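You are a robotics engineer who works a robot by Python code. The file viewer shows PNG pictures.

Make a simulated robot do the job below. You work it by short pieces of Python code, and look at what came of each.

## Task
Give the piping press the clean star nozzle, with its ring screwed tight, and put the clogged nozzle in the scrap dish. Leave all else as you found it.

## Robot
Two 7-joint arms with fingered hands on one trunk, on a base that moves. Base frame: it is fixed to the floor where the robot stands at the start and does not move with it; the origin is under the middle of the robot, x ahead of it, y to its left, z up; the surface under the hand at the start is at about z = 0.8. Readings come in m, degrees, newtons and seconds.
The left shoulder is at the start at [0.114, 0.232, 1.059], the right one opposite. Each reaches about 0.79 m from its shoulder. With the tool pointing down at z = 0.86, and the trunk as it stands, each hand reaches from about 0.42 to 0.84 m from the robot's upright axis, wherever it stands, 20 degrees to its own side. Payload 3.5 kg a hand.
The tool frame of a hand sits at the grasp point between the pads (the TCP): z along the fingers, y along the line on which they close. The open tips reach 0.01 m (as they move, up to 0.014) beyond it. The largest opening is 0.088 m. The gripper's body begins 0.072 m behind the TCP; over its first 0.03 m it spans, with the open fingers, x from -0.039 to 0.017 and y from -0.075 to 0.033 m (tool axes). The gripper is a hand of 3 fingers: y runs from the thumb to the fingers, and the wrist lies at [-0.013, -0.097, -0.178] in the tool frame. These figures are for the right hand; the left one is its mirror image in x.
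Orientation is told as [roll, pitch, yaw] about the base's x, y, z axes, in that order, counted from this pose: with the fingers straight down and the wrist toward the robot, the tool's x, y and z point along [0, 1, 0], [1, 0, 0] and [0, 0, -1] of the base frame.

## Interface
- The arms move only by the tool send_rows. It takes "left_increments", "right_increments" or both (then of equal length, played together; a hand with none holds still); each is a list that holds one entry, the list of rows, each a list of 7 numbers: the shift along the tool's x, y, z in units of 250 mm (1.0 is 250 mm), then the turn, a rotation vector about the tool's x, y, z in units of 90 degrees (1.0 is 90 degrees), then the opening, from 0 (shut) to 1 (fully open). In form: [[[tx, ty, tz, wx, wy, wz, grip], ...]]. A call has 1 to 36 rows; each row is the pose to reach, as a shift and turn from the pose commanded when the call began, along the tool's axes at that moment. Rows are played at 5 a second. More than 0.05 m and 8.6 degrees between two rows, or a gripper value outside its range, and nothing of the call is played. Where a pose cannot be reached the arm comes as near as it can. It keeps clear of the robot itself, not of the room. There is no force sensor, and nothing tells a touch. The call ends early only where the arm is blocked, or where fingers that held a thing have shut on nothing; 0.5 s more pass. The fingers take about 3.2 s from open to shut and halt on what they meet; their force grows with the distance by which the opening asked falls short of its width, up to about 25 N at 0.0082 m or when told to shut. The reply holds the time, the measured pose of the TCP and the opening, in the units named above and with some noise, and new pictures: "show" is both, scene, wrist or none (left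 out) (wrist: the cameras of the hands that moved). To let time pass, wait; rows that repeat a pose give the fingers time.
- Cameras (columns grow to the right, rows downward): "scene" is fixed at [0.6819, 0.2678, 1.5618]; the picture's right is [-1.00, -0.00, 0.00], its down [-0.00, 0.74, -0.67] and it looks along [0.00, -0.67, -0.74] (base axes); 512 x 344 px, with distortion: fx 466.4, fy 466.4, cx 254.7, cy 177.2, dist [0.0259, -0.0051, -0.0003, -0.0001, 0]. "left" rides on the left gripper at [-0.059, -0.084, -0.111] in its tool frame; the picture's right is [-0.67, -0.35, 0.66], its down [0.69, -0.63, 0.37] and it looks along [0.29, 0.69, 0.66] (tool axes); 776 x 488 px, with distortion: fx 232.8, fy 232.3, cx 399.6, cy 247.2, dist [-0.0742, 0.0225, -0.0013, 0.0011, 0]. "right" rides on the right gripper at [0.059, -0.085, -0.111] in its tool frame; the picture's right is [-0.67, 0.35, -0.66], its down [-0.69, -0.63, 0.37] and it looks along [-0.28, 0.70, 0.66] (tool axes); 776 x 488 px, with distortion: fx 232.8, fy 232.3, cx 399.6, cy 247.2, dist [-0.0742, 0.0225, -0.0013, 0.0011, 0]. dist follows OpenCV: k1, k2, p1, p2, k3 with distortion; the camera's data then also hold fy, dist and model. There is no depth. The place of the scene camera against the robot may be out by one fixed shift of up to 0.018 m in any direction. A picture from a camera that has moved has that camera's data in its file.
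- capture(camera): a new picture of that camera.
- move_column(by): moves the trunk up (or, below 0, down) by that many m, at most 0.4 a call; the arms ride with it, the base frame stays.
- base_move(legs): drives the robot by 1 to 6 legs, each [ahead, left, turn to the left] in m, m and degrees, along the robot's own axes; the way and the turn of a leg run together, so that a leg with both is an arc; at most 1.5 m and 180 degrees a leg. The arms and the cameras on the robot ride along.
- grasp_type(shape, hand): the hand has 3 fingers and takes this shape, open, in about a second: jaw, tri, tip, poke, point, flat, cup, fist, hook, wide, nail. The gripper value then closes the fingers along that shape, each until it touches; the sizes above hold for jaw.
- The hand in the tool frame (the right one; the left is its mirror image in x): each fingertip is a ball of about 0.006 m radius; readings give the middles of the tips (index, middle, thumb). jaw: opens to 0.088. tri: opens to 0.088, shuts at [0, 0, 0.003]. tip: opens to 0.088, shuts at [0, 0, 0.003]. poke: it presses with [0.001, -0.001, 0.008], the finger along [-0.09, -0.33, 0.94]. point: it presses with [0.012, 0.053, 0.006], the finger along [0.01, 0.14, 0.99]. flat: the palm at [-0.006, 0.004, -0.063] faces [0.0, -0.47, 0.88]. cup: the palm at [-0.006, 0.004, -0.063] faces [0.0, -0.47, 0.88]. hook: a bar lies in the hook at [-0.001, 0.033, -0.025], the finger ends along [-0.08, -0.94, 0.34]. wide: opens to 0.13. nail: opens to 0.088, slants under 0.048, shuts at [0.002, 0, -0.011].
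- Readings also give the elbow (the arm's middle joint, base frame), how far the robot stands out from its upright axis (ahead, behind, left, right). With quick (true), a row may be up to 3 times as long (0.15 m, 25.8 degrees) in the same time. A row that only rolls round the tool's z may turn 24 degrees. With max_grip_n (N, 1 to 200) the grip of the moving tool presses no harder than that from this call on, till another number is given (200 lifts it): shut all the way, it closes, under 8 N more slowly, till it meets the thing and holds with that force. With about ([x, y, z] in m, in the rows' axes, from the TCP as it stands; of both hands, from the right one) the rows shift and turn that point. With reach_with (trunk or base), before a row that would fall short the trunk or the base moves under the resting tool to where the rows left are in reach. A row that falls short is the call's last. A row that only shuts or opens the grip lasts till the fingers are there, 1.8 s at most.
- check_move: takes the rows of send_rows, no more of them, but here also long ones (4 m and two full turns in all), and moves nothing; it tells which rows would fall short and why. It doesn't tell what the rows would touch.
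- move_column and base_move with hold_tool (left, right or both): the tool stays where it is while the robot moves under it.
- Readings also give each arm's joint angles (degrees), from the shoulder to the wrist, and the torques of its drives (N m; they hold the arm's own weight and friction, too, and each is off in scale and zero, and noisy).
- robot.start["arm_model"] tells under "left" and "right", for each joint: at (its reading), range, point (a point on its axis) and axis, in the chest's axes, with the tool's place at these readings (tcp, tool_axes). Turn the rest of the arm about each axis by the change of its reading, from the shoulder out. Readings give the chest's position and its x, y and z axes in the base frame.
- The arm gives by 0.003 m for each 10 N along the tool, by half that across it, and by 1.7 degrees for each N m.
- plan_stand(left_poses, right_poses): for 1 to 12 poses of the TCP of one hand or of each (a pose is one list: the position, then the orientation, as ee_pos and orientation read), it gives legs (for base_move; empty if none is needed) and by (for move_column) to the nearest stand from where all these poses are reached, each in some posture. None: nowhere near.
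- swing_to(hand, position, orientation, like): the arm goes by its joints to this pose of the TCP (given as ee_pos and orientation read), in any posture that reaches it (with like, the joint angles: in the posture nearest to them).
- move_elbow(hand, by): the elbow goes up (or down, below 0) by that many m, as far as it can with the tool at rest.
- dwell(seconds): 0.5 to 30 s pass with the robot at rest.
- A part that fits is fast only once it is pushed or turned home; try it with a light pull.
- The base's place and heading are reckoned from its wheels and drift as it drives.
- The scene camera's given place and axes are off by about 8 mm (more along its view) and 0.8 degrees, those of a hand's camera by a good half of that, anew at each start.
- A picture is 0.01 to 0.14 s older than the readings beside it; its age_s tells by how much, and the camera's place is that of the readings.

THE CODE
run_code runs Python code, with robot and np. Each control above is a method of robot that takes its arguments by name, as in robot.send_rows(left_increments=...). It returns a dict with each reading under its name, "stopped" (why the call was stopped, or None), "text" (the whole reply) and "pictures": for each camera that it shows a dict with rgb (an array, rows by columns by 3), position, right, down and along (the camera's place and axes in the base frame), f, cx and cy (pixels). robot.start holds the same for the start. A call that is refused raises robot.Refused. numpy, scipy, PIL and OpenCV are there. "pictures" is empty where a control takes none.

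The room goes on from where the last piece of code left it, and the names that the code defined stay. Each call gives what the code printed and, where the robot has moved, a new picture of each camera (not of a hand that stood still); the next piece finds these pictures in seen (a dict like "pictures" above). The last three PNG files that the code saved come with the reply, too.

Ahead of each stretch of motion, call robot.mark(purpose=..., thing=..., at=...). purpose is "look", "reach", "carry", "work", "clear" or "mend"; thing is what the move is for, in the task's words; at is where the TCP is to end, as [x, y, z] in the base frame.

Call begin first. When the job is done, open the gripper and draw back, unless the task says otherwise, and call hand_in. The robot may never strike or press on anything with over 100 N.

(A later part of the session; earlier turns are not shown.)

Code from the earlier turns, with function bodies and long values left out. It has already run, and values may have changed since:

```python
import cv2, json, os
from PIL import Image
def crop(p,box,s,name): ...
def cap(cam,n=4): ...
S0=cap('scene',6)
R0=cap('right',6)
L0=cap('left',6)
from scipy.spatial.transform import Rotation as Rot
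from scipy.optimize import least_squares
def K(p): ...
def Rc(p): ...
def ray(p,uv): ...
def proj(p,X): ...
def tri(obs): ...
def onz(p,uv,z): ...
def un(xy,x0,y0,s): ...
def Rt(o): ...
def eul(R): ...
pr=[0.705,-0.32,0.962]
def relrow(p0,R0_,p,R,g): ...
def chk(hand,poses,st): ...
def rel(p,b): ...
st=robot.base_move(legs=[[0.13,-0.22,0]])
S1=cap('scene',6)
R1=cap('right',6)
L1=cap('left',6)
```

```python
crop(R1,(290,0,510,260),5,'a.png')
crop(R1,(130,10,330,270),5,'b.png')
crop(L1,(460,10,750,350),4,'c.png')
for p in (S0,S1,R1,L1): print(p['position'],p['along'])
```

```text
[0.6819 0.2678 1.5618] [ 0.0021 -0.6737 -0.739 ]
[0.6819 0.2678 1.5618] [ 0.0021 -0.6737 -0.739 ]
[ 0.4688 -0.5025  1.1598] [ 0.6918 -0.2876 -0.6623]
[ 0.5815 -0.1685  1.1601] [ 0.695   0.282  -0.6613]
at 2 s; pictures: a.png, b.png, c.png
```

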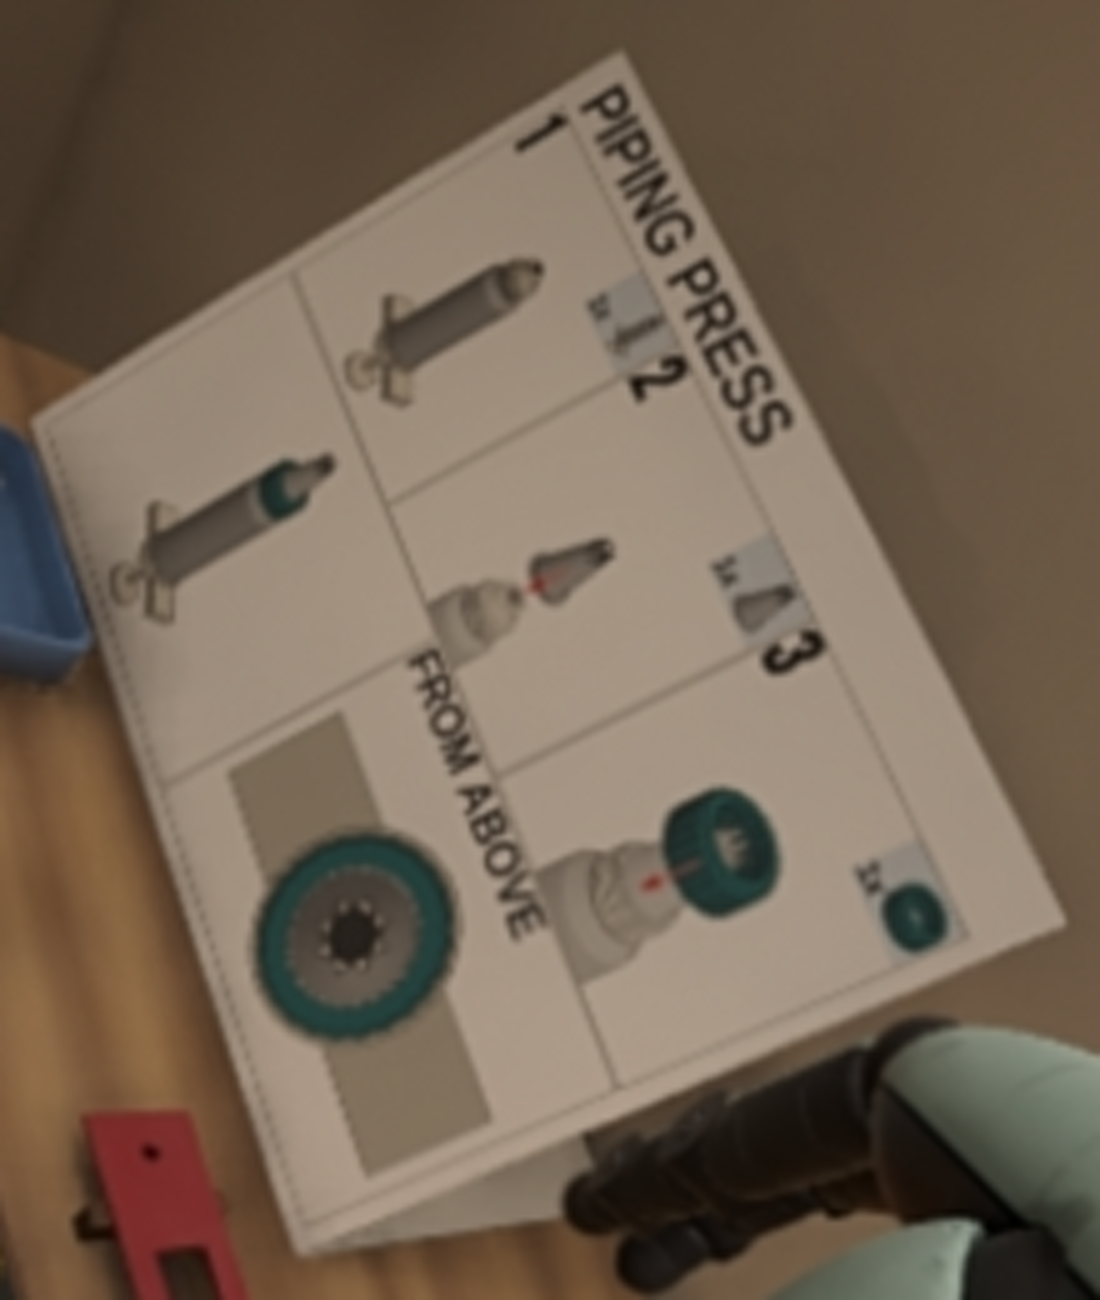

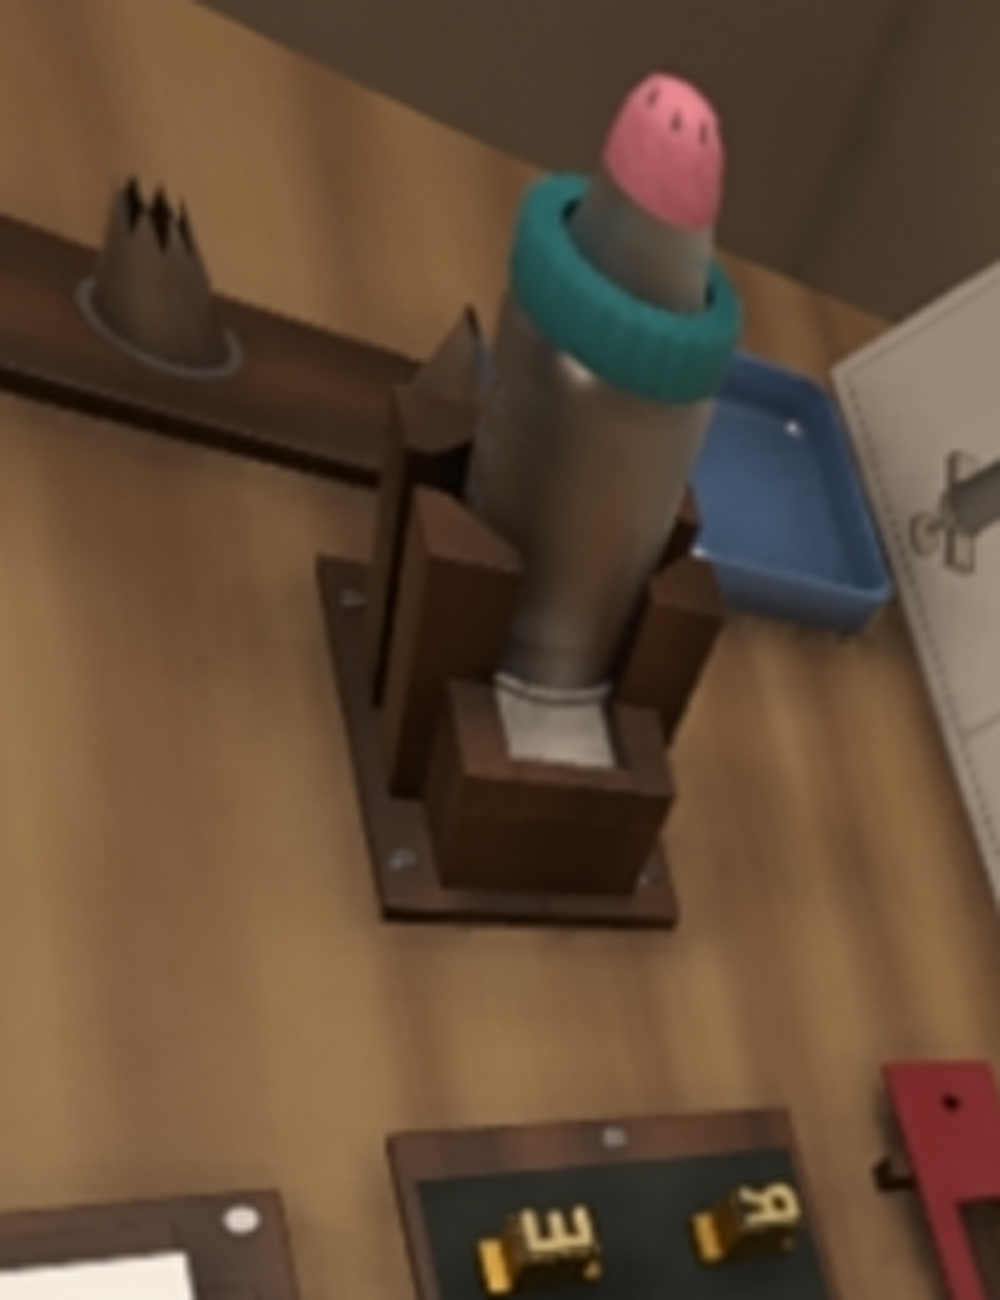

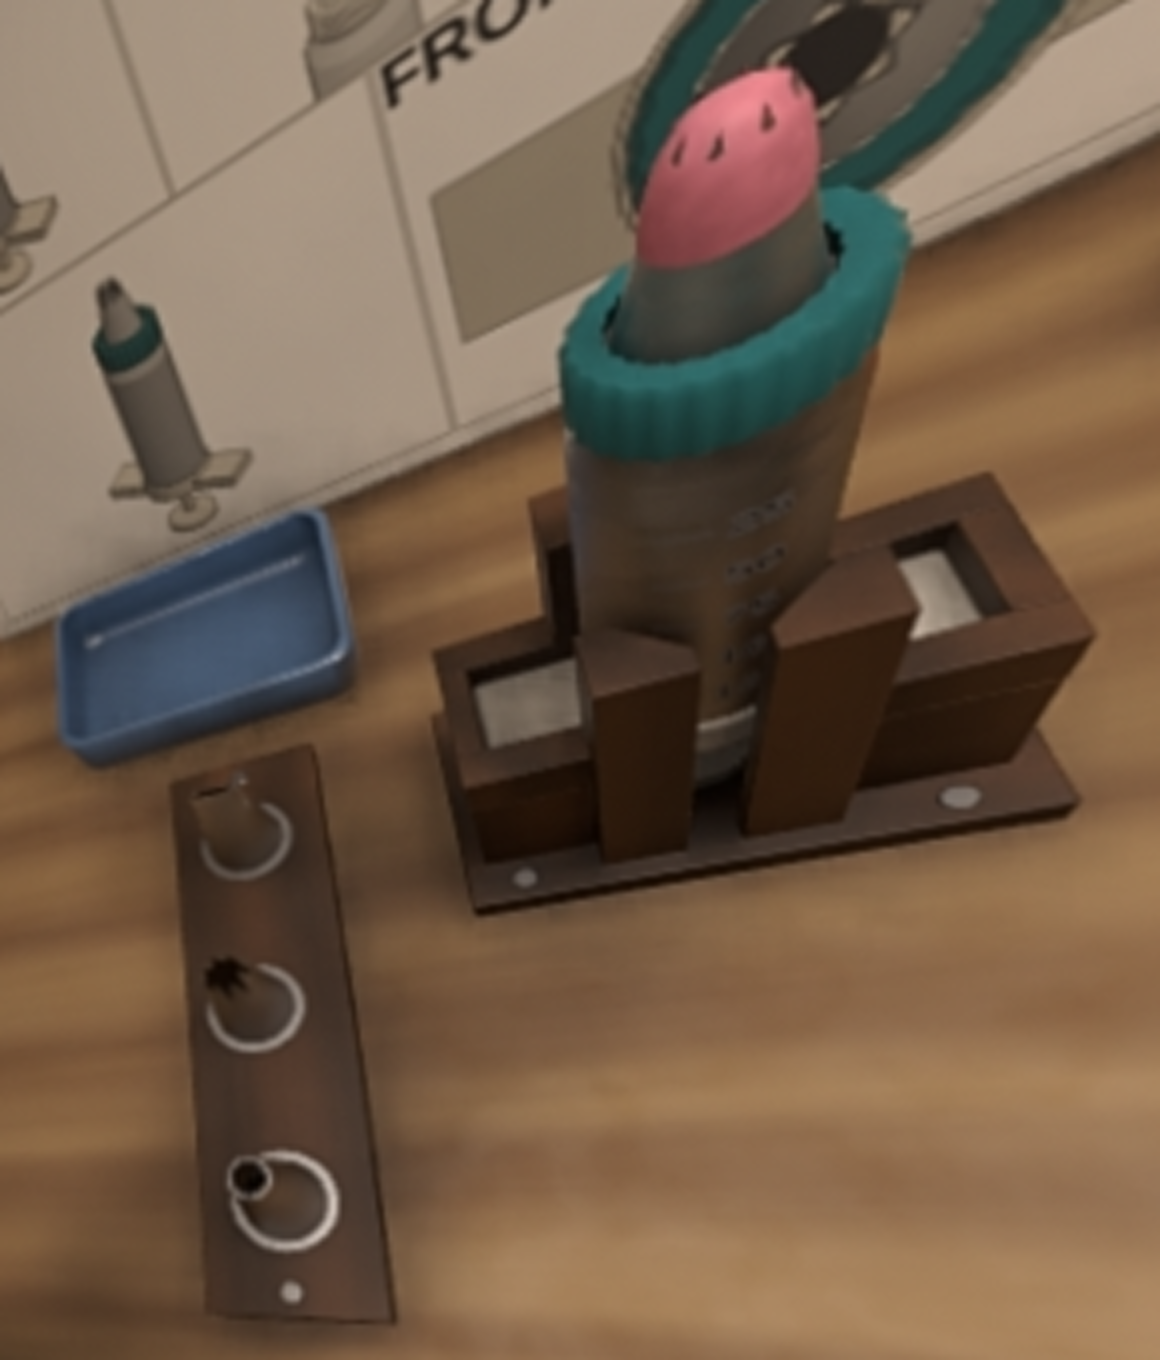

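```python
from scipy.ndimage import gaussian_filter1d
print(tri([(R1,un((628,245),130,10,5)),(L1,un((725,292),460,10,4))]))
print(tri([(R1,un((668,85),130,10,5)),(L1,un((738,95),460,10,4))]))
cmd={'p':np.array([0.5528,-0.5613,1.0495]),'R':Rt([0.1,0.15,-0.15]),'g':1.0}
def path(wps,vmax=0.04,wmax=8.0,nmin=2,smooth=0.06,ease=True):
    """wps: list of (xyz,yaw,g); returns dense list"""
    e=eul(cmd['R']); y0=cmd.get('yaw',e[2])
    W=np.array([list(cmd['p'])+[e[0],e[1],y0,cmd['g']]]+[list(p)+(list(y) if np.ndim(y) else [0,0,y])+[g] for p,y,g in wps],float)
    d=np.maximum(np.linalg.norm(np.diff(W[:,:3],axis=0),axis=1)/vmax,np.linalg.norm(np.diff(W[:,3:6],axis=0),axis=1)/wmax)+1e-6
    s=np.r_[0,np.cumsum(d)];N=1000
    D=np.array([np.interp(np.linspace(0,s[-1],N),s,W[:,k]) for k in range(7)]).T
    if len(wps)>1 and smooth:
        E=np.r_[2*D[0]-D[:0:-1],D,2*D[-1]-D[-2::-1]]
        D=gaussian_filter1d(E,smooth*N,axis=0)[N-1:2*N-1]
    if ease:
        n=max(nmin,int(np.ceil(s[-1]+1.3)))
        v=np.ones(n);v[0]=.5;v[-1]=.4
        if n>3: v[-2]=.8
    else:
        n=max(nmin,int(np.ceil(s[-1])));v=np.ones(n)
    t=np.cumsum(v)/v.sum()
    return np.array([np.interp(t,np.linspace(0,1,N),D[:,k]) for k in range(7)]).T
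def rows_of(Q): return [relrow(cmd['p'],cmd['R'],q[:3],Rt(q[3:6]),float(np.clip(q[6],0,1))) for q in Q]
def brief(r):
    print('t',r['t'],'stopped',r['stopped'],'pos',r['right_ee_pos'],'ori',r['right_orientation'],'w',r['right_width'],'\n tips',r['right_fingertips'],'\n q',r['right_joint angles'],'tau',r['right_joint torques'],'\n left',r['left_ee_pos'],'chest',r['chest position'],'cmd',cmd['p'],cmd.get('yaw'))
LOG=[]
def play(Q,**kw):
    global st
    st=robot.send_rows(right_increments=[rows_of(Q)],**kw)
    LOG.append((Q,st))
    q=Q[-1];cmd.update(p=np.array(q[:3]),R=Rt(q[3:6]),g=float(q[6]),yaw=float(q[5]))
    brief(st)
    if st['stopped'] or 'short' in st['text']: print('!!!',st['text'])
    return st
def check(Q): print(len(Q),robot.check_move(right_increments=[rows_of(Q)])['text'][:420])
pr=[0.70,-0.32,0.962]
for y0 in (-70,-80,-90):
    Q=list(path([([0.70,-0.32,1.045],y0,0.75)]))+[np.array(pr+[0,0,y,0.7]) for y in range(y0,141,10)][:20]
    check(Q)
```

```text
(array([ 0.7087, -0.3275,  0.9763]), array([0.0016, 0.0016]))
(array([ 0.7094, -0.3274,  1.0112]), array([0.0027, 0.0027]))
31 right hand would fall short: row 7, 8, 9, 10, 11, 12, 13, 14, 15, 16, 17, 18, 19, 20, 21, 22, 23, 24, 25, 26, 27, 28, 29, 30, 31 (row 7: joint 2 at its end (1 is at the shoulder); short by 0.03 m and 7.0 degrees; another posture of the arm reaches the last pose; with reach_with the robot looks for a place from which the rows are in reach)
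right fingertips at the last pose, as now bent (base frame): [[0.67, -0.28, 0.9
32 right hand would fall short: row 7, 8, 9, 10, 11, 12, 13, 14, 15, 16, 17, 18, 19, 20, 21, 22, 23, 24, 25, 26, 27, 28, 29, 30, 31, 32 (row 7: joint 2 at its end (1 is at the shoulder); short by 0.019 m and 5.0 degrees; another posture of the arm reaches the last pose; with reach_with the robot looks for a place from which the rows are in reach)
right fingertips at the last pose, as now bent (base frame): [[0.678, -0.2
33 right hand would fall short: row 7, 8, 9, 10, 11, 12, 13, 14, 15, 16, 17, 18, 19, 20, 21, 22, 23, 24, 25, 26, 27, 28, 29, 30, 31, 32, 33 (row 7: joint 2 at its end (1 is at the shoulder); short by 0.011 m and 3.0 degrees; another posture of the arm reaches the last pose; with reach_with the robot looks for a place from which the rows are in reach)
right fingertips at the last pose, as now bent (base frame): [[0.686,
at 2 s; pictures: scene
```

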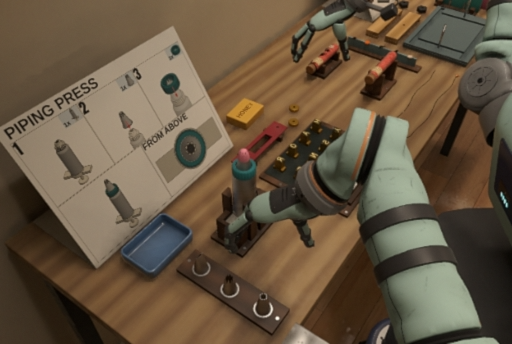

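```python
pr=[0.7087,-0.3275,0.968]
def check(Q):
    t=robot.check_move(right_increments=[rows_of(Q)])['text'].split('\n')[0]
    print(len(Q),t[:60],'...',t[t.find('('):][:200] if '(' in t else '')
for y0 in (-50,-65,-80):
  for ym in (0,-15):
    A=path([([0.68,-0.37,1.055],ym,0.8),([0.7087,-0.3275,1.045],y0,0.75)])
    Q=list(A)+[np.array(pr+[0,0,y,0.7]) for y in range(y0,141,12)]
    print(y0,ym,len(A),end=' ');check(Q)
```

```text
-50 0 14 30 right hand would fall short: row 7, 8, 9, 10, 11, 12, 13, 14 ... (row 7: joint 2 at its end (1 is at the shoulder); short by 0.012 m and 2.0 degrees; another posture of the arm reaches the last pose; with reach_with the robot looks for a place from which the rows a
-50 -15 12 28 right hand would fall short: row 6, 7, 8, 9, 10, 11, 12, 13, ... (row 6: joint 2 at its end (1 is at the shoulder); short by 0.006 m and 0.0 degrees; another posture of the arm reaches the last pose; with reach_with the robot looks for a place from which the rows a
-65 0 16 34 right hand would fall short: row 7, 8, 9, 10, 11, 12, 13, 14 ... (row 7: joint 2 at its end (1 is at the shoulder); short by 0.01 m and 2.0 degrees; another posture of the arm reaches the last pose; with reach_with the robot looks for a place from which the rows ar
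-65 -15 14 32 right hand would fall short: row 6, 7, 8, 9, 10, 11, 12, 13, ... (row 6: joint 2 at its end (1 is at the shoulder); short by 0.005 m and 0.0 degrees; another posture of the arm reaches the last pose; with reach_with the robot looks for a place from which the rows a
-80 0 18 Traceback (most recent call last):
  File "code10", line 10, in <module>
    print(y0,ym,len(A),end=' ');check(Q)
                                ~~~~~^^^
  File "code10", line 4, in check
    t=robot.check_move(right_increments=[rows_of(Q)])['text'].split('\n')[0]
      ~~~~~~~~~~~~~~~~^^^^^^^^^^^^^^^^^^^^^^^^^^^^^^^
Refused: the rows must be a list of 1 to 36 entries
at 2 s; pictures: scene
```

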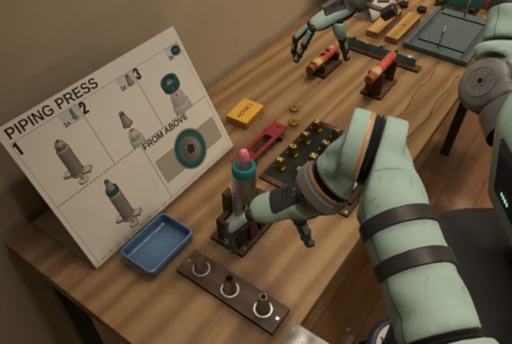

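```python
AM=robot.start['arm_model']['right']
at=np.array(AM['at']);rng=np.array(AM['range']);pts=np.array(AM['point']);axs=np.array(AM['axis']);axs/=np.linalg.norm(axs,axis=1)[:,None]
def rod(a,t):
    Kx=np.array([[0,-a[2],a[1]],[a[2],0,-a[0]],[-a[1],a[0],0]]);return np.eye(3)+np.sin(t)*Kx+(1-np.cos(t))*Kx@Kx
def fk(q,s=None):
    s=s or st
    R=np.array(s['chest axes']).T;t=np.array(s['chest position']);J=[];A=[]
    for i in range(7):
        J.append(R@pts[i]+t);A.append(R@axs[i])
        Ri=rod(axs[i],np.radians(q[i]-at[i]));t=t+R@(pts[i]-Ri@pts[i]);R=R@Ri
    return R@np.array(AM['tcp'])+t,R@np.array(AM['tool_axes']).T,np.array(J),np.array(A)
p,R,J,A=fk(st['right_joint angles']);print(p,eul(R),J[3],st['right_ee_pos'])
def ik(p,R,q0,wc=0.0,it=60):
    q=np.array(q0,float)
    for k in range(it):
        pp,RR,J,A=fk(q)
        e=np.r_[p-pp,0.2*Rot.from_matrix(R@RR.T).as_rotvec()]
        Jm=np.r_[np.cross(A,pp-J).T,0.2*A.T]
        Ji=Jm.T@np.linalg.inv(Jm@Jm.T+1e-5*np.eye(6))
        dq=Ji@e
        if wc and k<it-10:
            x=(q-rng.mean(1))/(np.diff(rng)[:,0]/2)
            dq+=(np.eye(7)-Ji@Jm)@(-wc*x**5)
        dq*=min(1,0.2/max(np.abs(dq).max(),1e-9))
        q=np.clip(q+np.degrees(dq),rng[:,0],rng[:,1])
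        if not wc and np.linalg.norm(e)<1e-5: break
    return q,np.linalg.norm(e),J[3]
rs=np.random.RandomState(0)
for z,y in [(1.045,-80),(1.045,-50),(1.045,0),(0.968,120)]:
    sols=[]
    for i in range(60):
        q,e,el=ik(np.array([0.7087,-0.3275,z]),Rt([0,0,y]),rs.uniform(rng[:,0],rng[:,1]),wc=0.1,it=90)
        if e<1e-3 and all(np.abs(q-s[0]).max()>25 for s in sols): sols.append((q,el))
    print(z,y)
    for q,el in sorted(sols,key=lambda s:s[0][4]): print('  ',q.round(),el)
```

```text
[ 0.5487 -0.5609  1.0513] [-0.0617 -0.0773 -0.1821] [ 0.183  -0.6731  1.2493] [0.5525, -0.5615, 1.0497]
1.045 -80
   [ 146.   33. -118.   70. -113.  128.  -98.] [ 0.4776 -0.4361  1.2558]
   [ 135.   36.  -99.   70.  161. -150. -166.] [ 0.5026 -0.4608  1.2197]
   [ 149.   30. -125.   70.  161. -121.  168.] [ 0.467  -0.4227  1.2669]
1.045 -50
   [ 141.   45. -104.   87. -124.  117. -107.] [ 0.4783 -0.4996  1.2493]
   [ 143.   44. -107.   87.  135. -114.  149.] [ 0.4735 -0.4955  1.2564]
1.045 0
   [ 131.   61.  -89.  101. -121.   89. -136.] [ 0.4688 -0.5891  1.2125]
   [ 114.   58.  -66.  101.  109. -108.  102.] [ 0.496  -0.5937  1.1531]
0.968 120
   [ 133.   44. -128.   62. -155.  -96.  -74.] [ 0.5065 -0.5098  1.2017]
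   [  97.   42.  -48.   62. -110.  127.   62.] [ 0.5334 -0.5453  1.0576]
   [108.  48. -76.  62. -80. 110.  64.] [ 0.525  -0.5544  1.1125]
   [ 136.   -2.  138.   61.  -36. -147.  -80.] [ 0.4948 -0.3189  1.1657]
   [136.  -2. 138.  61.  25. 147. -19.] [ 0.4948 -0.319   1.166 ]
   [  96.   42.  -46.   61.  159. -128.  -27.] [ 0.534  -0.5435  1.0534]
at 2 s; pictures: none, as the robot has not moved
```

```python
q0=np.array(st['right_joint angles'])
for tgt,y in [([0.7087,-0.3275,1.06],-60),([0.70,-0.34,1.06],-50)]:
    q1,e,el=ik(np.array(tgt),Rt([0,0,y]),[125,45,-85,85,135,-125,150]);print(q1.round(),e,el)
    for s in np.linspace(0,1,9):
        p,R,J,A=fk(q0+(q1-q0)*s);print('  ',p,eul(R).round(),J[3].round(2),J[6].round(2))
q=q1
for y in range(-90,141,15):
    q,e,el=ik(np.array(pr),Rt([0,0,y]),q,wc=0.05,it=40);print(y,q.round(),round(e,4),el.round(2))
```

```text
[ 138.   42.  -97.   80.  143. -134.  167.] 6.791776293095709e-06 [ 0.49   -0.4891  1.2356]
   [ 0.5487 -0.5609  1.0513] [-0. -0. -0.] [ 0.18 -0.67  1.25] [ 0.48 -0.57  1.19]
   [ 0.5679 -0.568   1.0474] [ 15.   5. -10.] [ 0.21 -0.71  1.2 ] [ 0.51 -0.6   1.18]
   [ 0.5927 -0.5571  1.0343] [ 25.  14. -16.] [ 0.25 -0.74  1.16] [ 0.54 -0.61  1.16]
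   [ 0.6199 -0.5283  1.0192] [ 29.  24. -20.] [ 0.31 -0.74  1.14] [ 0.58 -0.6   1.15]
   [ 0.645  -0.4866  1.0073] [ 26.  33. -25.] [ 0.37 -0.72  1.13] [ 0.62 -0.55  1.14]
   [ 0.6655 -0.4398  1.0017] [ 16.  36. -35.] [ 0.43 -0.68  1.14] [ 0.66 -0.49  1.14]
   [ 0.6817 -0.3957  1.0054] [  5.  31. -45.] [ 0.47 -0.63  1.16] [ 0.67 -0.42  1.15]
   [ 0.6961 -0.3585  1.0227] [ -1.  18. -54.] [ 0.49 -0.56  1.2 ] [ 0.68 -0.35  1.17]
   [ 0.7087 -0.3275  1.06  ] [  0.  -0. -60.] [ 0.49 -0.49  1.24] [ 0.67 -0.28  1.19]
[ 135.   49.  -91.   89.  136. -132.  160.] 2.4359997703731043e-08 [ 0.4878 -0.5245  1.2272]
   [ 0.5487 -0.5609  1.0513] [-0. -0. -0.] [ 0.18 -0.67  1.25] [ 0.48 -0.57  1.19]
   [ 0.5647 -0.5671  1.0471] [13.  4. -9.] [ 0.21 -0.71  1.21] [ 0.5  -0.6   1.18]
   [ 0.5862 -0.5575  1.0354] [ 22.  11. -15.] [ 0.25 -0.74  1.17] [ 0.53 -0.61  1.17]
   [ 0.6106 -0.5324  1.0225] [ 26.  20. -18.] [ 0.3  -0.74  1.14] [ 0.57 -0.59  1.15]
   [ 0.6343 -0.4957  1.0126] [ 24.  27. -23.] [ 0.36 -0.73  1.13] [ 0.6  -0.55  1.15]
   [ 0.6549 -0.4533  1.0085] [ 17.  29. -29.] [ 0.41 -0.69  1.14] [ 0.63 -0.5   1.15]
   [ 0.6721 -0.4112  1.0127] [  8.  26. -37.] [ 0.45 -0.65  1.16] [ 0.65 -0.44  1.16]
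   [ 0.687  -0.3733  1.0284] [  1.  16. -44.] [ 0.48 -0.59  1.19] [ 0.66 -0.37  1.17]
   [ 0.7  -0.34  1.06] [  0.  -0. -50.] [ 0.49 -0.52  1.23] [ 0.65 -0.3   1.19]
-90 [ 146.   24. -135.   71.  164. -111.  172.] 0.0004 [ 0.48 -0.4   1.24]
-75 [ 144.   31. -125.   80.  148. -107.  166.] 0.0 [ 0.48 -0.43  1.25]
-60 [ 142.   38. -117.   88.  134. -104.  158.] 0.0 [ 0.49 -0.47  1.24]
-45 [ 137.   45. -109.   95.  122. -102.  149.] 0.0 [ 0.49 -0.5   1.23]
-30 [ 131.   51. -100.  101.  112. -100.  137.] 0.0 [ 0.49 -0.54  1.21]
-15 [123.  56. -91. 105. 104. -96. 122.] 0.0 [ 0.49 -0.57  1.18]
0 [116.  61. -83. 107.  99. -89. 103.] 0.0 [ 0.49 -0.6   1.16]
15 [110.  63. -76. 107.  98. -82.  82.] 0.0 [ 0.49 -0.62  1.14]
30 [105.  65. -70. 105. 102. -75.  60.] 0.0 [ 0.48 -0.63  1.12]
45 [100.  64. -65. 101. 110. -73.  37.] 0.0 [ 0.48 -0.64  1.1 ]
60 [ 96.  62. -59.  95. 120. -77.  17.] 0.0 [ 0.49 -0.63  1.08]
75 [ 93.  57. -52.  88. 130. -86.   1.] 0.0 [ 0.5  -0.62  1.06]
90 [ 91.  52. -47.  80. 139. -99. -11.] 0.0 [ 0.51 -0.6   1.05]
105 [  92.   46.  -44.   71.  148. -114.  -19.] 0.0 [ 0.52 -0.57  1.05]
120 [  96.   42.  -46.   61.  159. -128.  -27.] 0.0 [ 0.53 -0.54  1.05]
135 [ 100.   37.  -48.   52.  164. -146.  -29.] 0.0383 [ 0.54 -0.51  1.06]
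at 2 s; pictures: none, as the robot has not moved
```

```python
for mid,ym in [([0.68,-0.50,1.04],-25),([0.70,-0.46,1.04],-35),([0.66,-0.47,1.02],-25),([0.72,-0.50,1.04],-30)]:
    A=path([(mid,ym,0.9),([0.7087,-0.3275,1.04],-70,0.75)],smooth=0.15)
    Q=list(A)+[np.array(pr+[0,0,y,0.7]) for y in range(-70,131,10)]
    print(mid,ym,len(A),end=' ');check(Q)
```

```text
[0.68, -0.5, 1.04] -25 11 32 right hand would fall short: row 6, 7, 8, 9, 10, 11, 12, 13, ... (row 6: joint 2 at its end (1 is at the shoulder); short by 0.006 m and 2.0 degrees; another posture of the arm reaches the last pose; with reach_with the robot looks for a place from which the rows a
[0.7, -0.46, 1.04] -35 11 32 right hand would fall short: row 6, 7, 8, 9, 10, 11, 12, 13, ... (row 6: joint 2 at its end (1 is at the shoulder); short by 0.013 m and 3.0 degrees; another posture of the arm reaches the last pose; with reach_with the robot looks for a place from which the rows a
[0.66, -0.47, 1.02] -25 11 32 right hand would fall short: row 6, 7, 8, 9, 10, 11, 12, 13, ... (row 6: joint 2 at its end (1 is at the shoulder); short by 0.009 m and 2.0 degrees; another posture of the arm reaches the last pose; with reach_with the robot looks for a place from which the rows a
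[0.72, -0.5, 1.04] -30 11 32 right hand would fall short: row 6, 7, 8, 9, 10, 11, 12, 13, ... (row 6: joint 2 at its end (1 is at the shoulder); short by 0.007 m and 1.0 degrees; another posture of the arm reaches the last pose; with reach_with the robot looks for a place from which the rows a
at 2 s; pictures: scene
```

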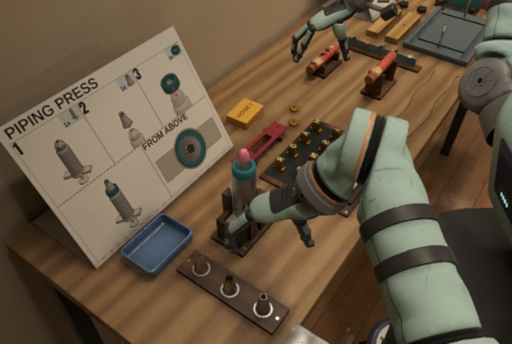

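```python
tgt=[0.69,-0.375,1.065];y=-40
q1,e,el=ik(np.array(tgt),Rt([0,0,y]),[128,55,-85,92,125,-120,140]);print(q1.round(),e,el)
robot.mark(purpose='reach',thing='ring of the piping press',at=tgt)
st=robot.swing_to(hand='right',position=tgt,orientation=[0,0,y],like=[float(a) for a in q1])
cmd.update(p=np.array(tgt),R=Rt([0,0,y]),yaw=y)
brief(st)
S2=cap('scene',6);R2=cap('right',6);L2=cap('left',6);st2=st
for y0 in (-70,-80):
    A=path([([0.7087,-0.3275,1.035],y0,0.75)])
    Q=list(A)+[np.array(pr+[0,0,y,0.7]) for y in range(y0,131,10)]
    print(len(A),end=' ');check(Q)
```

```text
[ 133.   59.  -89.   99.  129. -125.  146.] 8.216828835648696e-06 [ 0.47   -0.5739  1.2236]
t 5.1 stopped None pos [0.6926, -0.3744, 1.062] ori [-0.1, 0.0, -40.0] w 0.0879 
 tips [[0.0054, 0.0492, 0.0025], [-0.0086, 0.05, 0.004], [0.0005, -0.0506, 0.0011]] 
 q [135.2, 58.9, -91.2, 99.5, 129.4, -123.1, 145.9] tau [11.67, 2.5, 5.13, -2.24, -0.36, -0.18, -0.04] 
 left [0.6661, -0.1104, 1.0483] chest [0.1863, -0.2209, 1.0492] cmd [ 0.69  -0.375  1.065] -40
6 27 every row is in reach ... 
7 29 every row is in reach ...
at 5 s; pictures: scene, right
```

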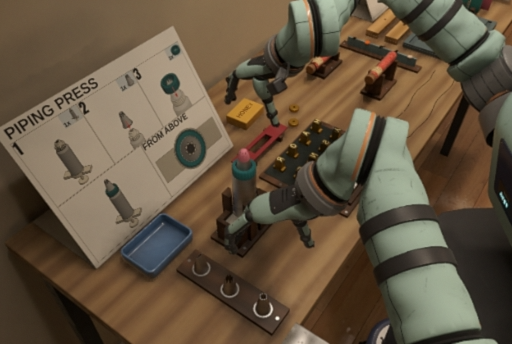

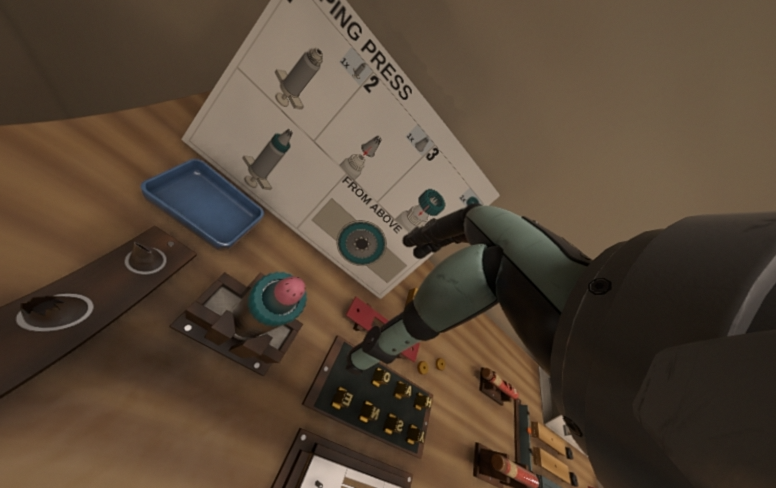

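```python
robot.mark(purpose='reach',thing='ring of the piping press',at=[0.7087,-0.3275,1.035])
play(path([([0.7087,-0.3275,1.035],-80,0.75)]),show='wrist');st3=st
S3=cap('scene',6);R3=cap('right',10);L3=cap('left',6)
for s in (robot.start,st3):
    p=s['pictures']['right'];Rr=Rt(s['right_orientation'])
    print(Rr.T@(p['position']-s['right_ee_pos']),'\n',Rr.T@Rc(p))
print(np.array([robot.capture(camera='right')['pictures']['right']['position'] for i in range(5)]))
```

```text
t 7.6 stopped None pos [0.7085, -0.327, 1.0354] ori [0.1, -0.1, -80.0] w 0.065 
 tips [[0.0049, 0.0388, 0.003], [-0.0091, 0.0384, 0.0027], [0.0003, -0.0391, 0.0027]] 
 q [146.3, 33.1, -119.0, 72.7, 158.2, -125.5, 174.1] tau [13.64, 5.11, 2.96, -3.99, -0.25, -0.31, -0.02] 
 left [0.6663, -0.1094, 1.0485] chest [0.1874, -0.2214, 1.0486] cmd [ 0.7087 -0.3275  1.035 ] -80.0
[ 0.0583 -0.0851 -0.1111] 
 [[-0.6696 -0.6844 -0.2884]
 [ 0.3457 -0.6309  0.6946]
 [-0.6574  0.3654  0.659 ]]
[ 0.0582 -0.0851 -0.1099] 
 [[-0.6689 -0.6867 -0.2848]
 [ 0.3489 -0.6282  0.6954]
 [-0.6564  0.3658  0.6598]]
[[ 0.7508 -0.2329  1.1453]
 [ 0.7508 -0.2329  1.1453]
 [ 0.7508 -0.2329  1.1453]
 [ 0.7508 -0.2329  1.1453]
 [ 0.7508 -0.2329  1.1453]]
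at 8 s; pictures: scene, right
```

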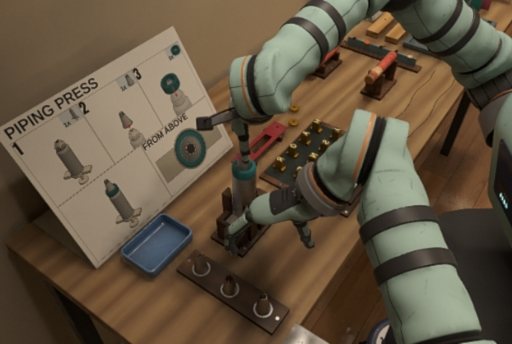

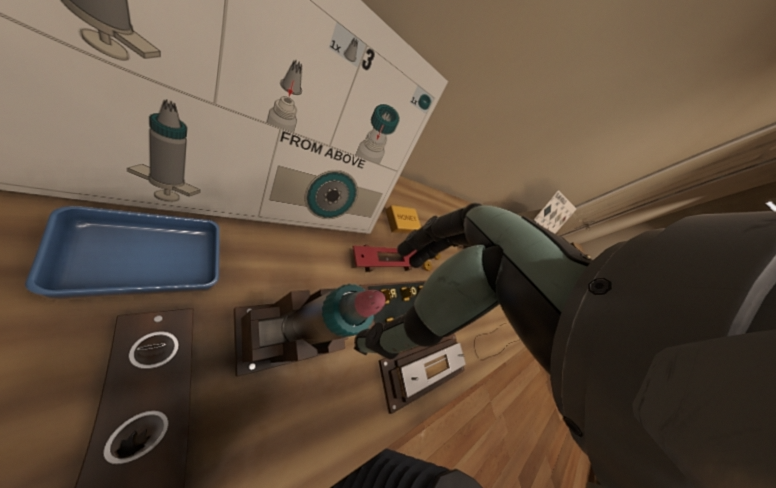

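```python
V={'S':S0,'R0':R0,'R1':R1,'R2':R2,'R3':R3,'L0':L0,'L1':L1}
a=lambda x,y:un((x,y),130,10,5);b=lambda x,y:un((x,y),290,0,5);c=lambda x,y:un((x,y),460,10,4)
s1=lambda x,y:un((x,y),110,130,6);s2=lambda x,y:un((x,y),0,20,5);r0=lambda x,y:un((x,y),250,120,6);l0=lambda x,y:un((x,y),530,40,7)
F={'ss1':{'S':s1(808,708),'R0':r0(573,447),'L0':l0(803,222),'R1':a(352,598),'L1':c(525,877),'R2':(188,328),'R3':(252.5,366.5)},
'ss2':{'S':s1(968,527),'R0':r0(653,692),'R1':a(402,858),'L1':c(960,797),'R2':(261,365)},
'rn':{'S':s1(1003,1130),'R0':r0(127,187),'L0':l0(427,877),'L1':c(291,1292)},
'rf':{'S':s1(475,781),'R2':(170,242),'R3':(158,319)},
'lb':{'S':s1(1022,323),'R1':a(614,1137),'R2':(326,369)},
'wA':{'S':s1(1247,405),'R1':a(241,1219),'R2':(303,437),'R3':(386,363),'R0':(353.5,289)},
'wB':{'S':(346,211),'R1':(83.5,262),'R3':(392,407),'R0':(321,298)},
'rh':{'R1':a(951,1103),'R3':(363,257),'R2':(359,312)},
'BL':{'S':s2(486,1243),'R1':b(32,420),'R2':(182,139),'L1':(458.5,169),'L0':un((76,306),480,0,4),'R0':r0(797,125)},
'BR':{'S':s2(1166,628),'R1':b(301,1257),'R2':(380,297),'R3':(371,233)},
'TR':{'S':s2(864,29),'R1':b(1067,921),'R2':(499,196),'R3':(448,82)},
'cc':{'S':s2(954,642),'R1':b(352,934),'R2':(362,243),'R3':(331.5,194),'L1':c(838,50)},
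'rt':{'S':s1(919,998),'R0':r0(279,112),'L0':l0(371,631),'L1':c(249,1178)}}
def patch(im,uv,h=10,s=6):
    M=np.array([[1/s,0,uv[0]-h],[0,1/s,uv[1]-h]])
    return cv2.warpAffine(im,M,(2*h*s,2*h*s),flags=cv2.INTER_CUBIC|cv2.WARP_INVERSE_MAP)
def refine(im,uv,dark=False,h=7):
    s=6;pt=patch(im,uv,h,s).astype(float)
    g=-pt.sum(2) if dark else pt[...,2]
    c0=h*s;w=g[c0-12:c0+13,c0-12:c0+13];iy,ix=np.unravel_index(w.argmax(),w.shape);iy+=c0-12;ix+=c0-12
    th=(g[iy,ix]+np.median(g))/2
    n,lab=cv2.connectedComponents((g>th).astype(np.uint8));m=lab==lab[iy,ix]
    yy,xx=np.nonzero(m);o=np.array([xx.mean()/s-h,yy.mean()/s-h])
    return tuple(np.array(uv)+o) if np.linalg.norm(o)<1.5 else uv
for k in ['ss1','ss2','rn','rf','lb','wA','wB','rh','cc']:
    for v in F[k]:
        if (k,v)!=('cc','L1'): F[k][v]=refine(V[v]['rgb'],F[k][v],dark=k in('rh','cc'),h=9 if k=='cc' else 7)
def montage(F,name):
    out=np.zeros((len(V)*122,len(F)*122,3),np.uint8)
    for j,k in enumerate(F):
        for i,v in enumerate(V):
            if v in F[k]:
                pt=patch(V[v]['rgb'],F[k][v]).copy();cv2.drawMarker(pt,(60,60),(0,255,0),cv2.MARKER_CROSS,10,1)
                cv2.putText(pt,k+' '+v,(2,12),0,0.45,(255,255,0));out[i*122:i*122+120,j*122:j*122+120]=pt
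    Image.fromarray(out).save(name)
montage(F,'a.png')
crop(R3,(250,40,450,180),6,'b.png')
Image.fromarray(L3['rgb']).save('c.png')
```

```text
at 8 s; pictures: a.png, b.png, c.png
```

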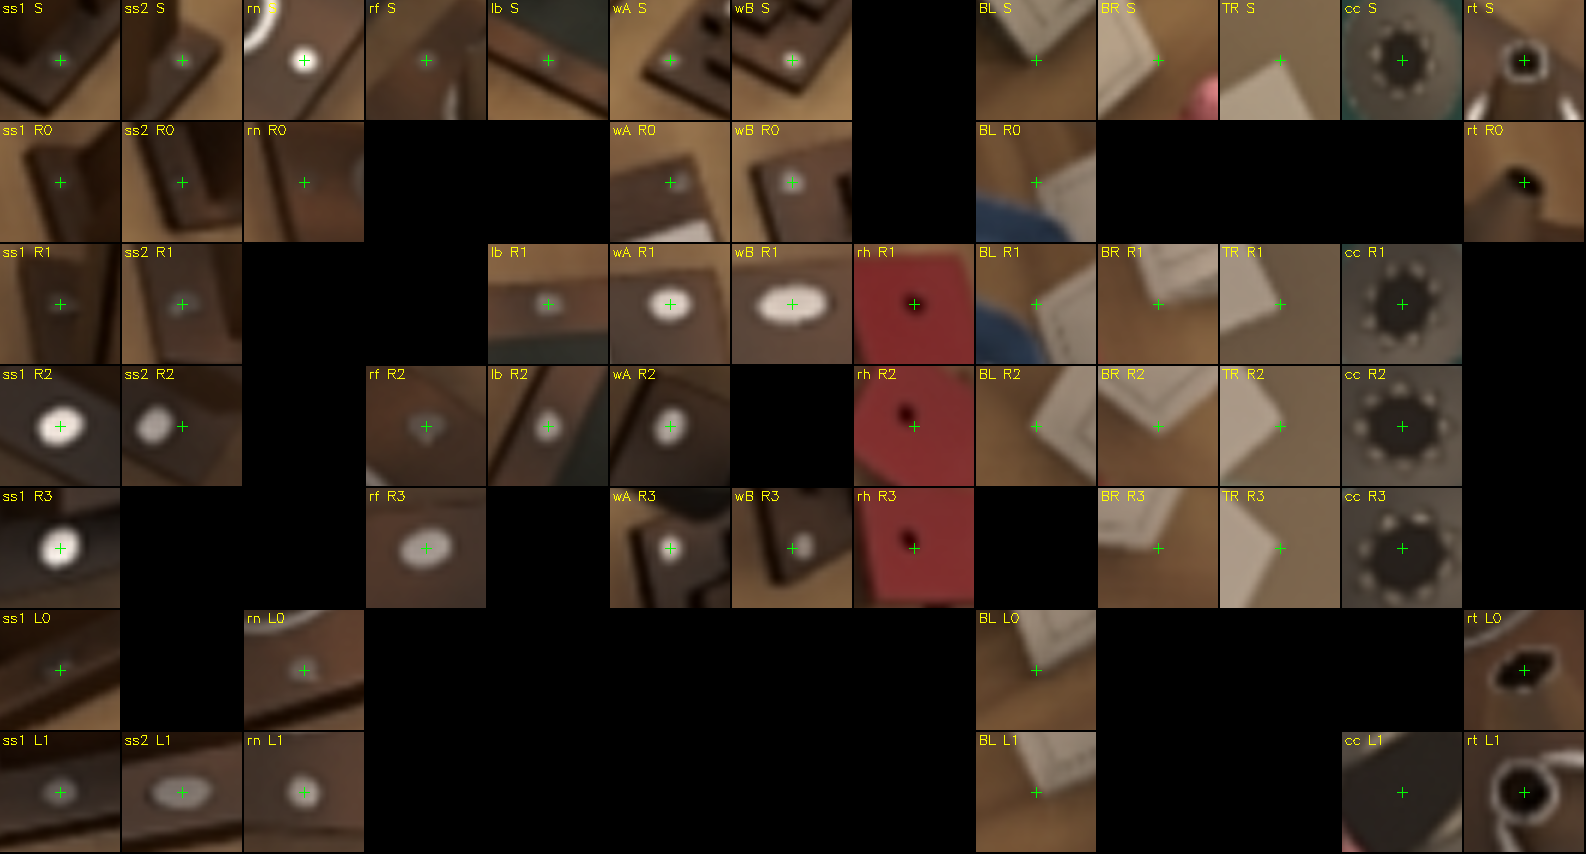

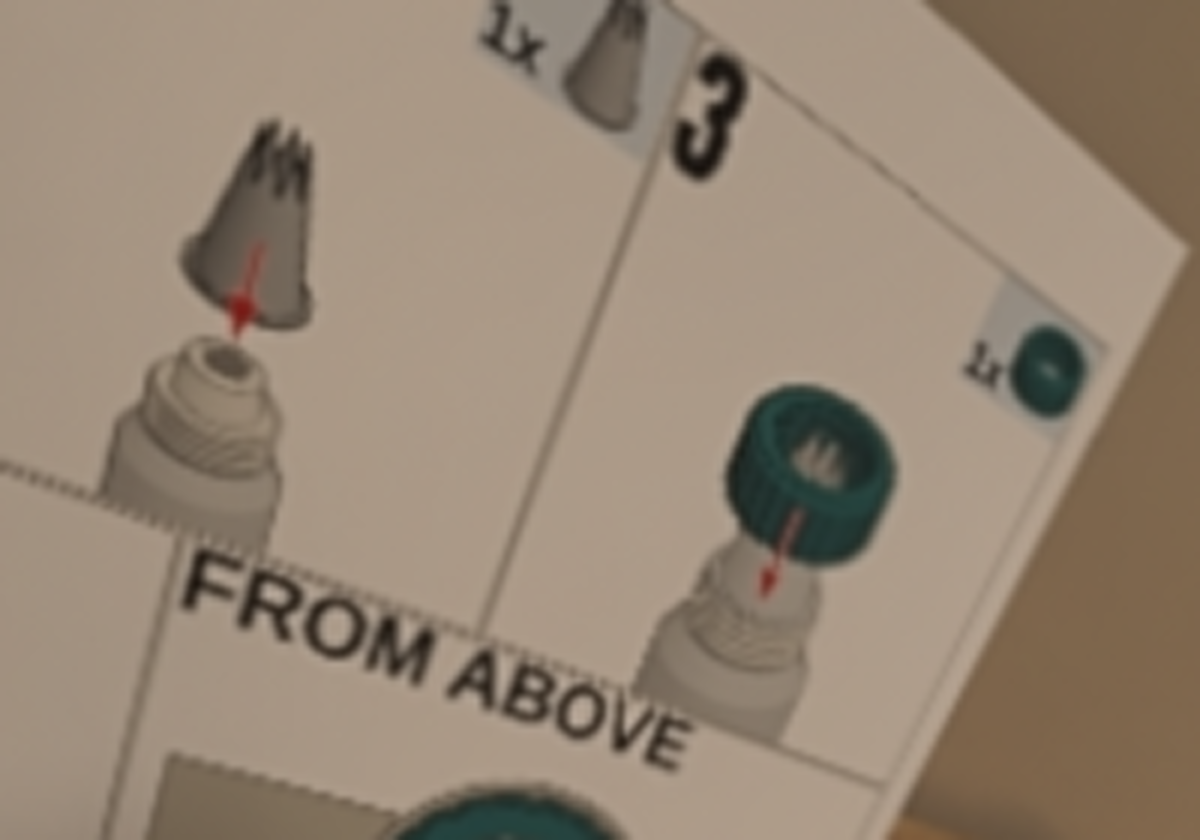

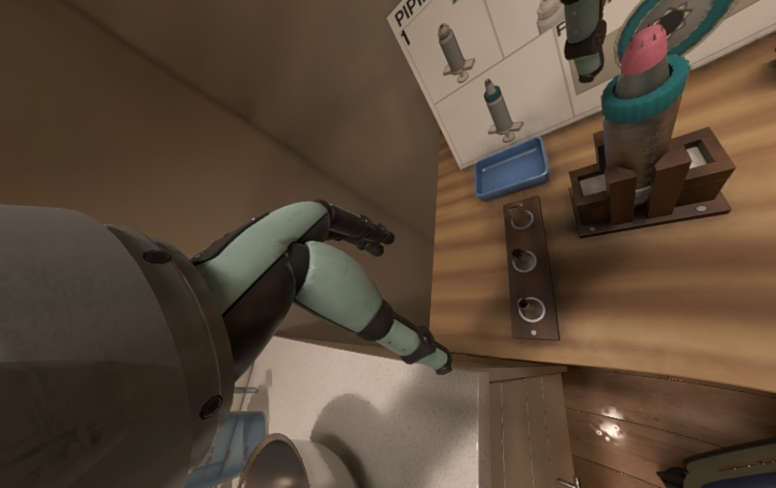

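```python
for (k,v),d in {('ss2','R2'):(-4.6,-.3),('rh','R2'):(-1.3,-2.1),('rh','R3'):(-1,-1.4),('wB','R3'):(1.8,-.3),('wA','R0'):(1.4,-.2),('BL','R2'):(-.8,0),('BR','R2'):(0,1.2),('BR','R3'):(-.8,.3)}.items():
    F[k][v]=tuple(np.array(F[k][v])+d)
def adj(p,m,w=None):
    q=dict(p);R=Rc(p);pos=p['position']+R@m[:3];R=R@Rot.from_rotvec(m[3:]).as_matrix()
    if w is not None:
        pos=pos+w[:3];R=Rot.from_rotvec(w[3:]).as_matrix()@R
    q.update(position=pos,right=R[:,0],down=R[:,1],along=R[:,2]);return q
def BA(V,F,extra=None):
    vs=list(V);ks=list(F)
    def unpack(x):
        m={'S':x[:6],'R':x[6:12],'L':x[12:18]};bo=x[18:21]
        w={v:x[21+6*i:27+6*i] for i,v in enumerate(vs)}
        X=dict(zip(ks,x[21+6*len(vs):].reshape(-1,3)));C={}
        for v in vs:
            ww=w[v].copy()
            if v in('R0','L0'):
                pp=V[v]['position'];ww=ww+[bo[0]-bo[2]*pp[1],bo[1]+bo[2]*pp[0],0,0,0,bo[2]]
            C[v]=adj(V[v],m[v[0]],ww)
        return m,bo,w,X,C
    def res(x):
        m,bo,w,X,C=unpack(x);r=[]
        for v in vs:
            kk=[k for k in ks if v in F[k]]
            r.append(((proj(C[v],[X[k] for k in kk])-np.array([F[k][v] for k in kk]))/0.4).ravel())
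        d=np.radians
        r+= [m['S']/np.r_[[.012]*3,[d(.8)]*3],m['R']/np.r_[[.004]*3,[d(.45)]*3],m['L']/np.r_[[.004]*3,[d(.45)]*3],bo/[.004,.004,d(.4)]]
        r+=[w[v]/np.r_[[.0007]*3,[d(.12)]*3] for v in vs]
        if extra: r.append(extra(m,C,X))
        return np.concatenate(r)
    x0=np.r_[np.zeros(21+6*len(vs)),np.ravel([tri([(V[v],uv) for v,uv in F[k].items()])[0] for k in ks])]
    o=least_squares(res,x0,loss='soft_l1',f_scale=2,x_scale=0.001)
    m,bo,w,X,C=unpack(o.x)
    sd=np.sqrt(np.diag(np.linalg.inv(o.jac.T@o.jac)))
    print('cost',o.cost,len(o.fun)-len(x0));print(m,bo,'\nsd R',sd[6:12]);
    for v in vs: print(v,w[v][:3]*1e3,np.degrees(w[v][3:]))
    return m,X,C
MM,XX,CC=BA(V,F)
for k in XX: print(k,XX[k],{v:round(float(np.linalg.norm(proj(CC[v],XX[k])[0]-F[k][v])),1) for v in F[k]})
def draw(p,box,s,name,curves=(),points=()):
    x0,y0,x1,y1=box
    im=cv2.resize(p['rgb'][y0:y1,x0:x1],None,fx=s,fy=s,interpolation=cv2.INTER_CUBIC).copy()
    im=(255*(im/255.)**0.75).astype(np.uint8)
    f=lambda X:((proj(p,X)-[x0,y0]+.5)*s-.5).round().astype(np.int32)
    for cu in curves:
        for u in f(cu): cv2.circle(im,(int(u[0]),int(u[1])),1,(255,255,0),-1)
    for X in points:
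        u=f(X)[0];cv2.drawMarker(im,(int(u[0]),int(u[1])),(255,0,0),cv2.MARKER_CROSS,12,1)
    if name: Image.fromarray(im).save(name)
    return im
def circ(c,r,n=60,R=np.eye(3)):
    t=np.linspace(0,2*np.pi,n,endpoint=False);return np.array(c)+np.c_[r*np.cos(t),r*np.sin(t),0*t]@R.T
def ball(p,c,r=0.006):
    d=c-p['position'];d/=np.linalg.norm(d);u=np.cross(d,[0,0,1]);u/=np.linalg.norm(u);return circ(c,r,30,np.c_[u,np.cross(d,u),d])
def tips(s): return np.array(s['right_ee_pos'])+np.array(s['right_fingertips'])@Rt(s['right_orientation']).T
draw(CC['R3'],(300,220,460,380),7,'a.png',[ball(CC['R3'],t) for t in tips(st3)])
```

```text
cost 30.375390024098166 75
{'S': array([-0.0039, -0.0082,  0.0085,  0.0177,  0.004 ,  0.0113]), 'R': array([-0.0032,  0.0021, -0.0095, -0.0004,  0.0073,  0.0091]), 'L': array([ 0.0026,  0.0022, -0.0018, -0.011 ,  0.0018,  0.0002])} [ 0.0027 -0.0036 -0.0001] 
sd R [0.0025 0.0021 0.0028 0.0036 0.0033 0.0042]
S [ 0.0131 -0.0379 -0.0024] [-0.0193 -0.0054 -0.0135]
R0 [0.3705 0.1066 0.0065] [ 0.0095 -0.0297 -0.0211]
R1 [-0.279  -0.2969 -0.1588] [0.0072 0.0428 0.0043]
R2 [-0.2176  0.2327  0.0363] [-0.0333 -0.0094 -0.0097]
R3 [0.2234 0.0141 0.157 ] [-0.0095 -0.0093 -0.0056]
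L0 [-0.2863 -0.2086  0.0929] [-0.0717 -0.0187 -0.0094]
L1 [ 0.1787  0.1864 -0.132 ] [0.0822 0.049  0.0305]
ss1 [ 0.7056 -0.2681  0.8065] {'S': 0.2, 'R0': 0.2, 'L0': 0.4, 'R1': 0.2, 'L1': 0.3, 'R2': 0.2, 'R3': 0.1}
ss2 [ 0.6514 -0.3427  0.8061] {'S': 0.3, 'R0': 0.3, 'R1': 0.4, 'L1': 0.4, 'R2': 0.1}
rn [ 0.6481 -0.1221  0.8076] {'S': 0.3, 'R0': 0.5, 'L0': 0.5, 'L1': 0.2}
rf [ 0.8102 -0.2404  0.8084] {'S': 0.4, 'R2': 0.0, 'R3': 0.2}
lb [ 0.6281 -0.4393  0.8043] {'S': 0.2, 'R1': 0.1, 'R2': 0.1}
wA [ 0.5499 -0.3995  0.8041] {'S': 0.2, 'R1': 0.2, 'R2': 0.4, 'R3': 0.2, 'R0': 0.2}
wB [ 0.4948 -0.3591  0.804 ] {'S': 0.1, 'R1': 0.0, 'R3': 0.1, 'R0': 0.3}
rh [ 0.7127 -0.5026  0.8153] {'R1': 0.1, 'R3': 0.1, 'R2': 0.2}
BL [ 0.9839 -0.228   0.8027] {'S': 0.4, 'R1': 0.4, 'R2': 0.2, 'L1': 0.9, 'L0': 0.2, 'R0': 0.3}
BR [ 0.7348 -0.5704  0.8   ] {'S': 0.3, 'R1': 0.2, 'R2': 0.4, 'R3': 0.7}
TR [ 0.8541 -0.6581  1.0627] {'S': 0.4, 'R1': 0.1, 'R2': 0.3, 'R3': 0.2}
cc [ 0.8257 -0.5001  0.857 ] {'S': 0.2, 'R1': 0.6, 'R2': 0.2, 'R3': 1.4, 'L1': 0.5}
rt [ 0.6725 -0.1399  0.8499] {'S': 0.1, 'R0': 0.2, 'L0': 0.4, 'L1': 0.4}
at 8 s; pictures: a.png
```

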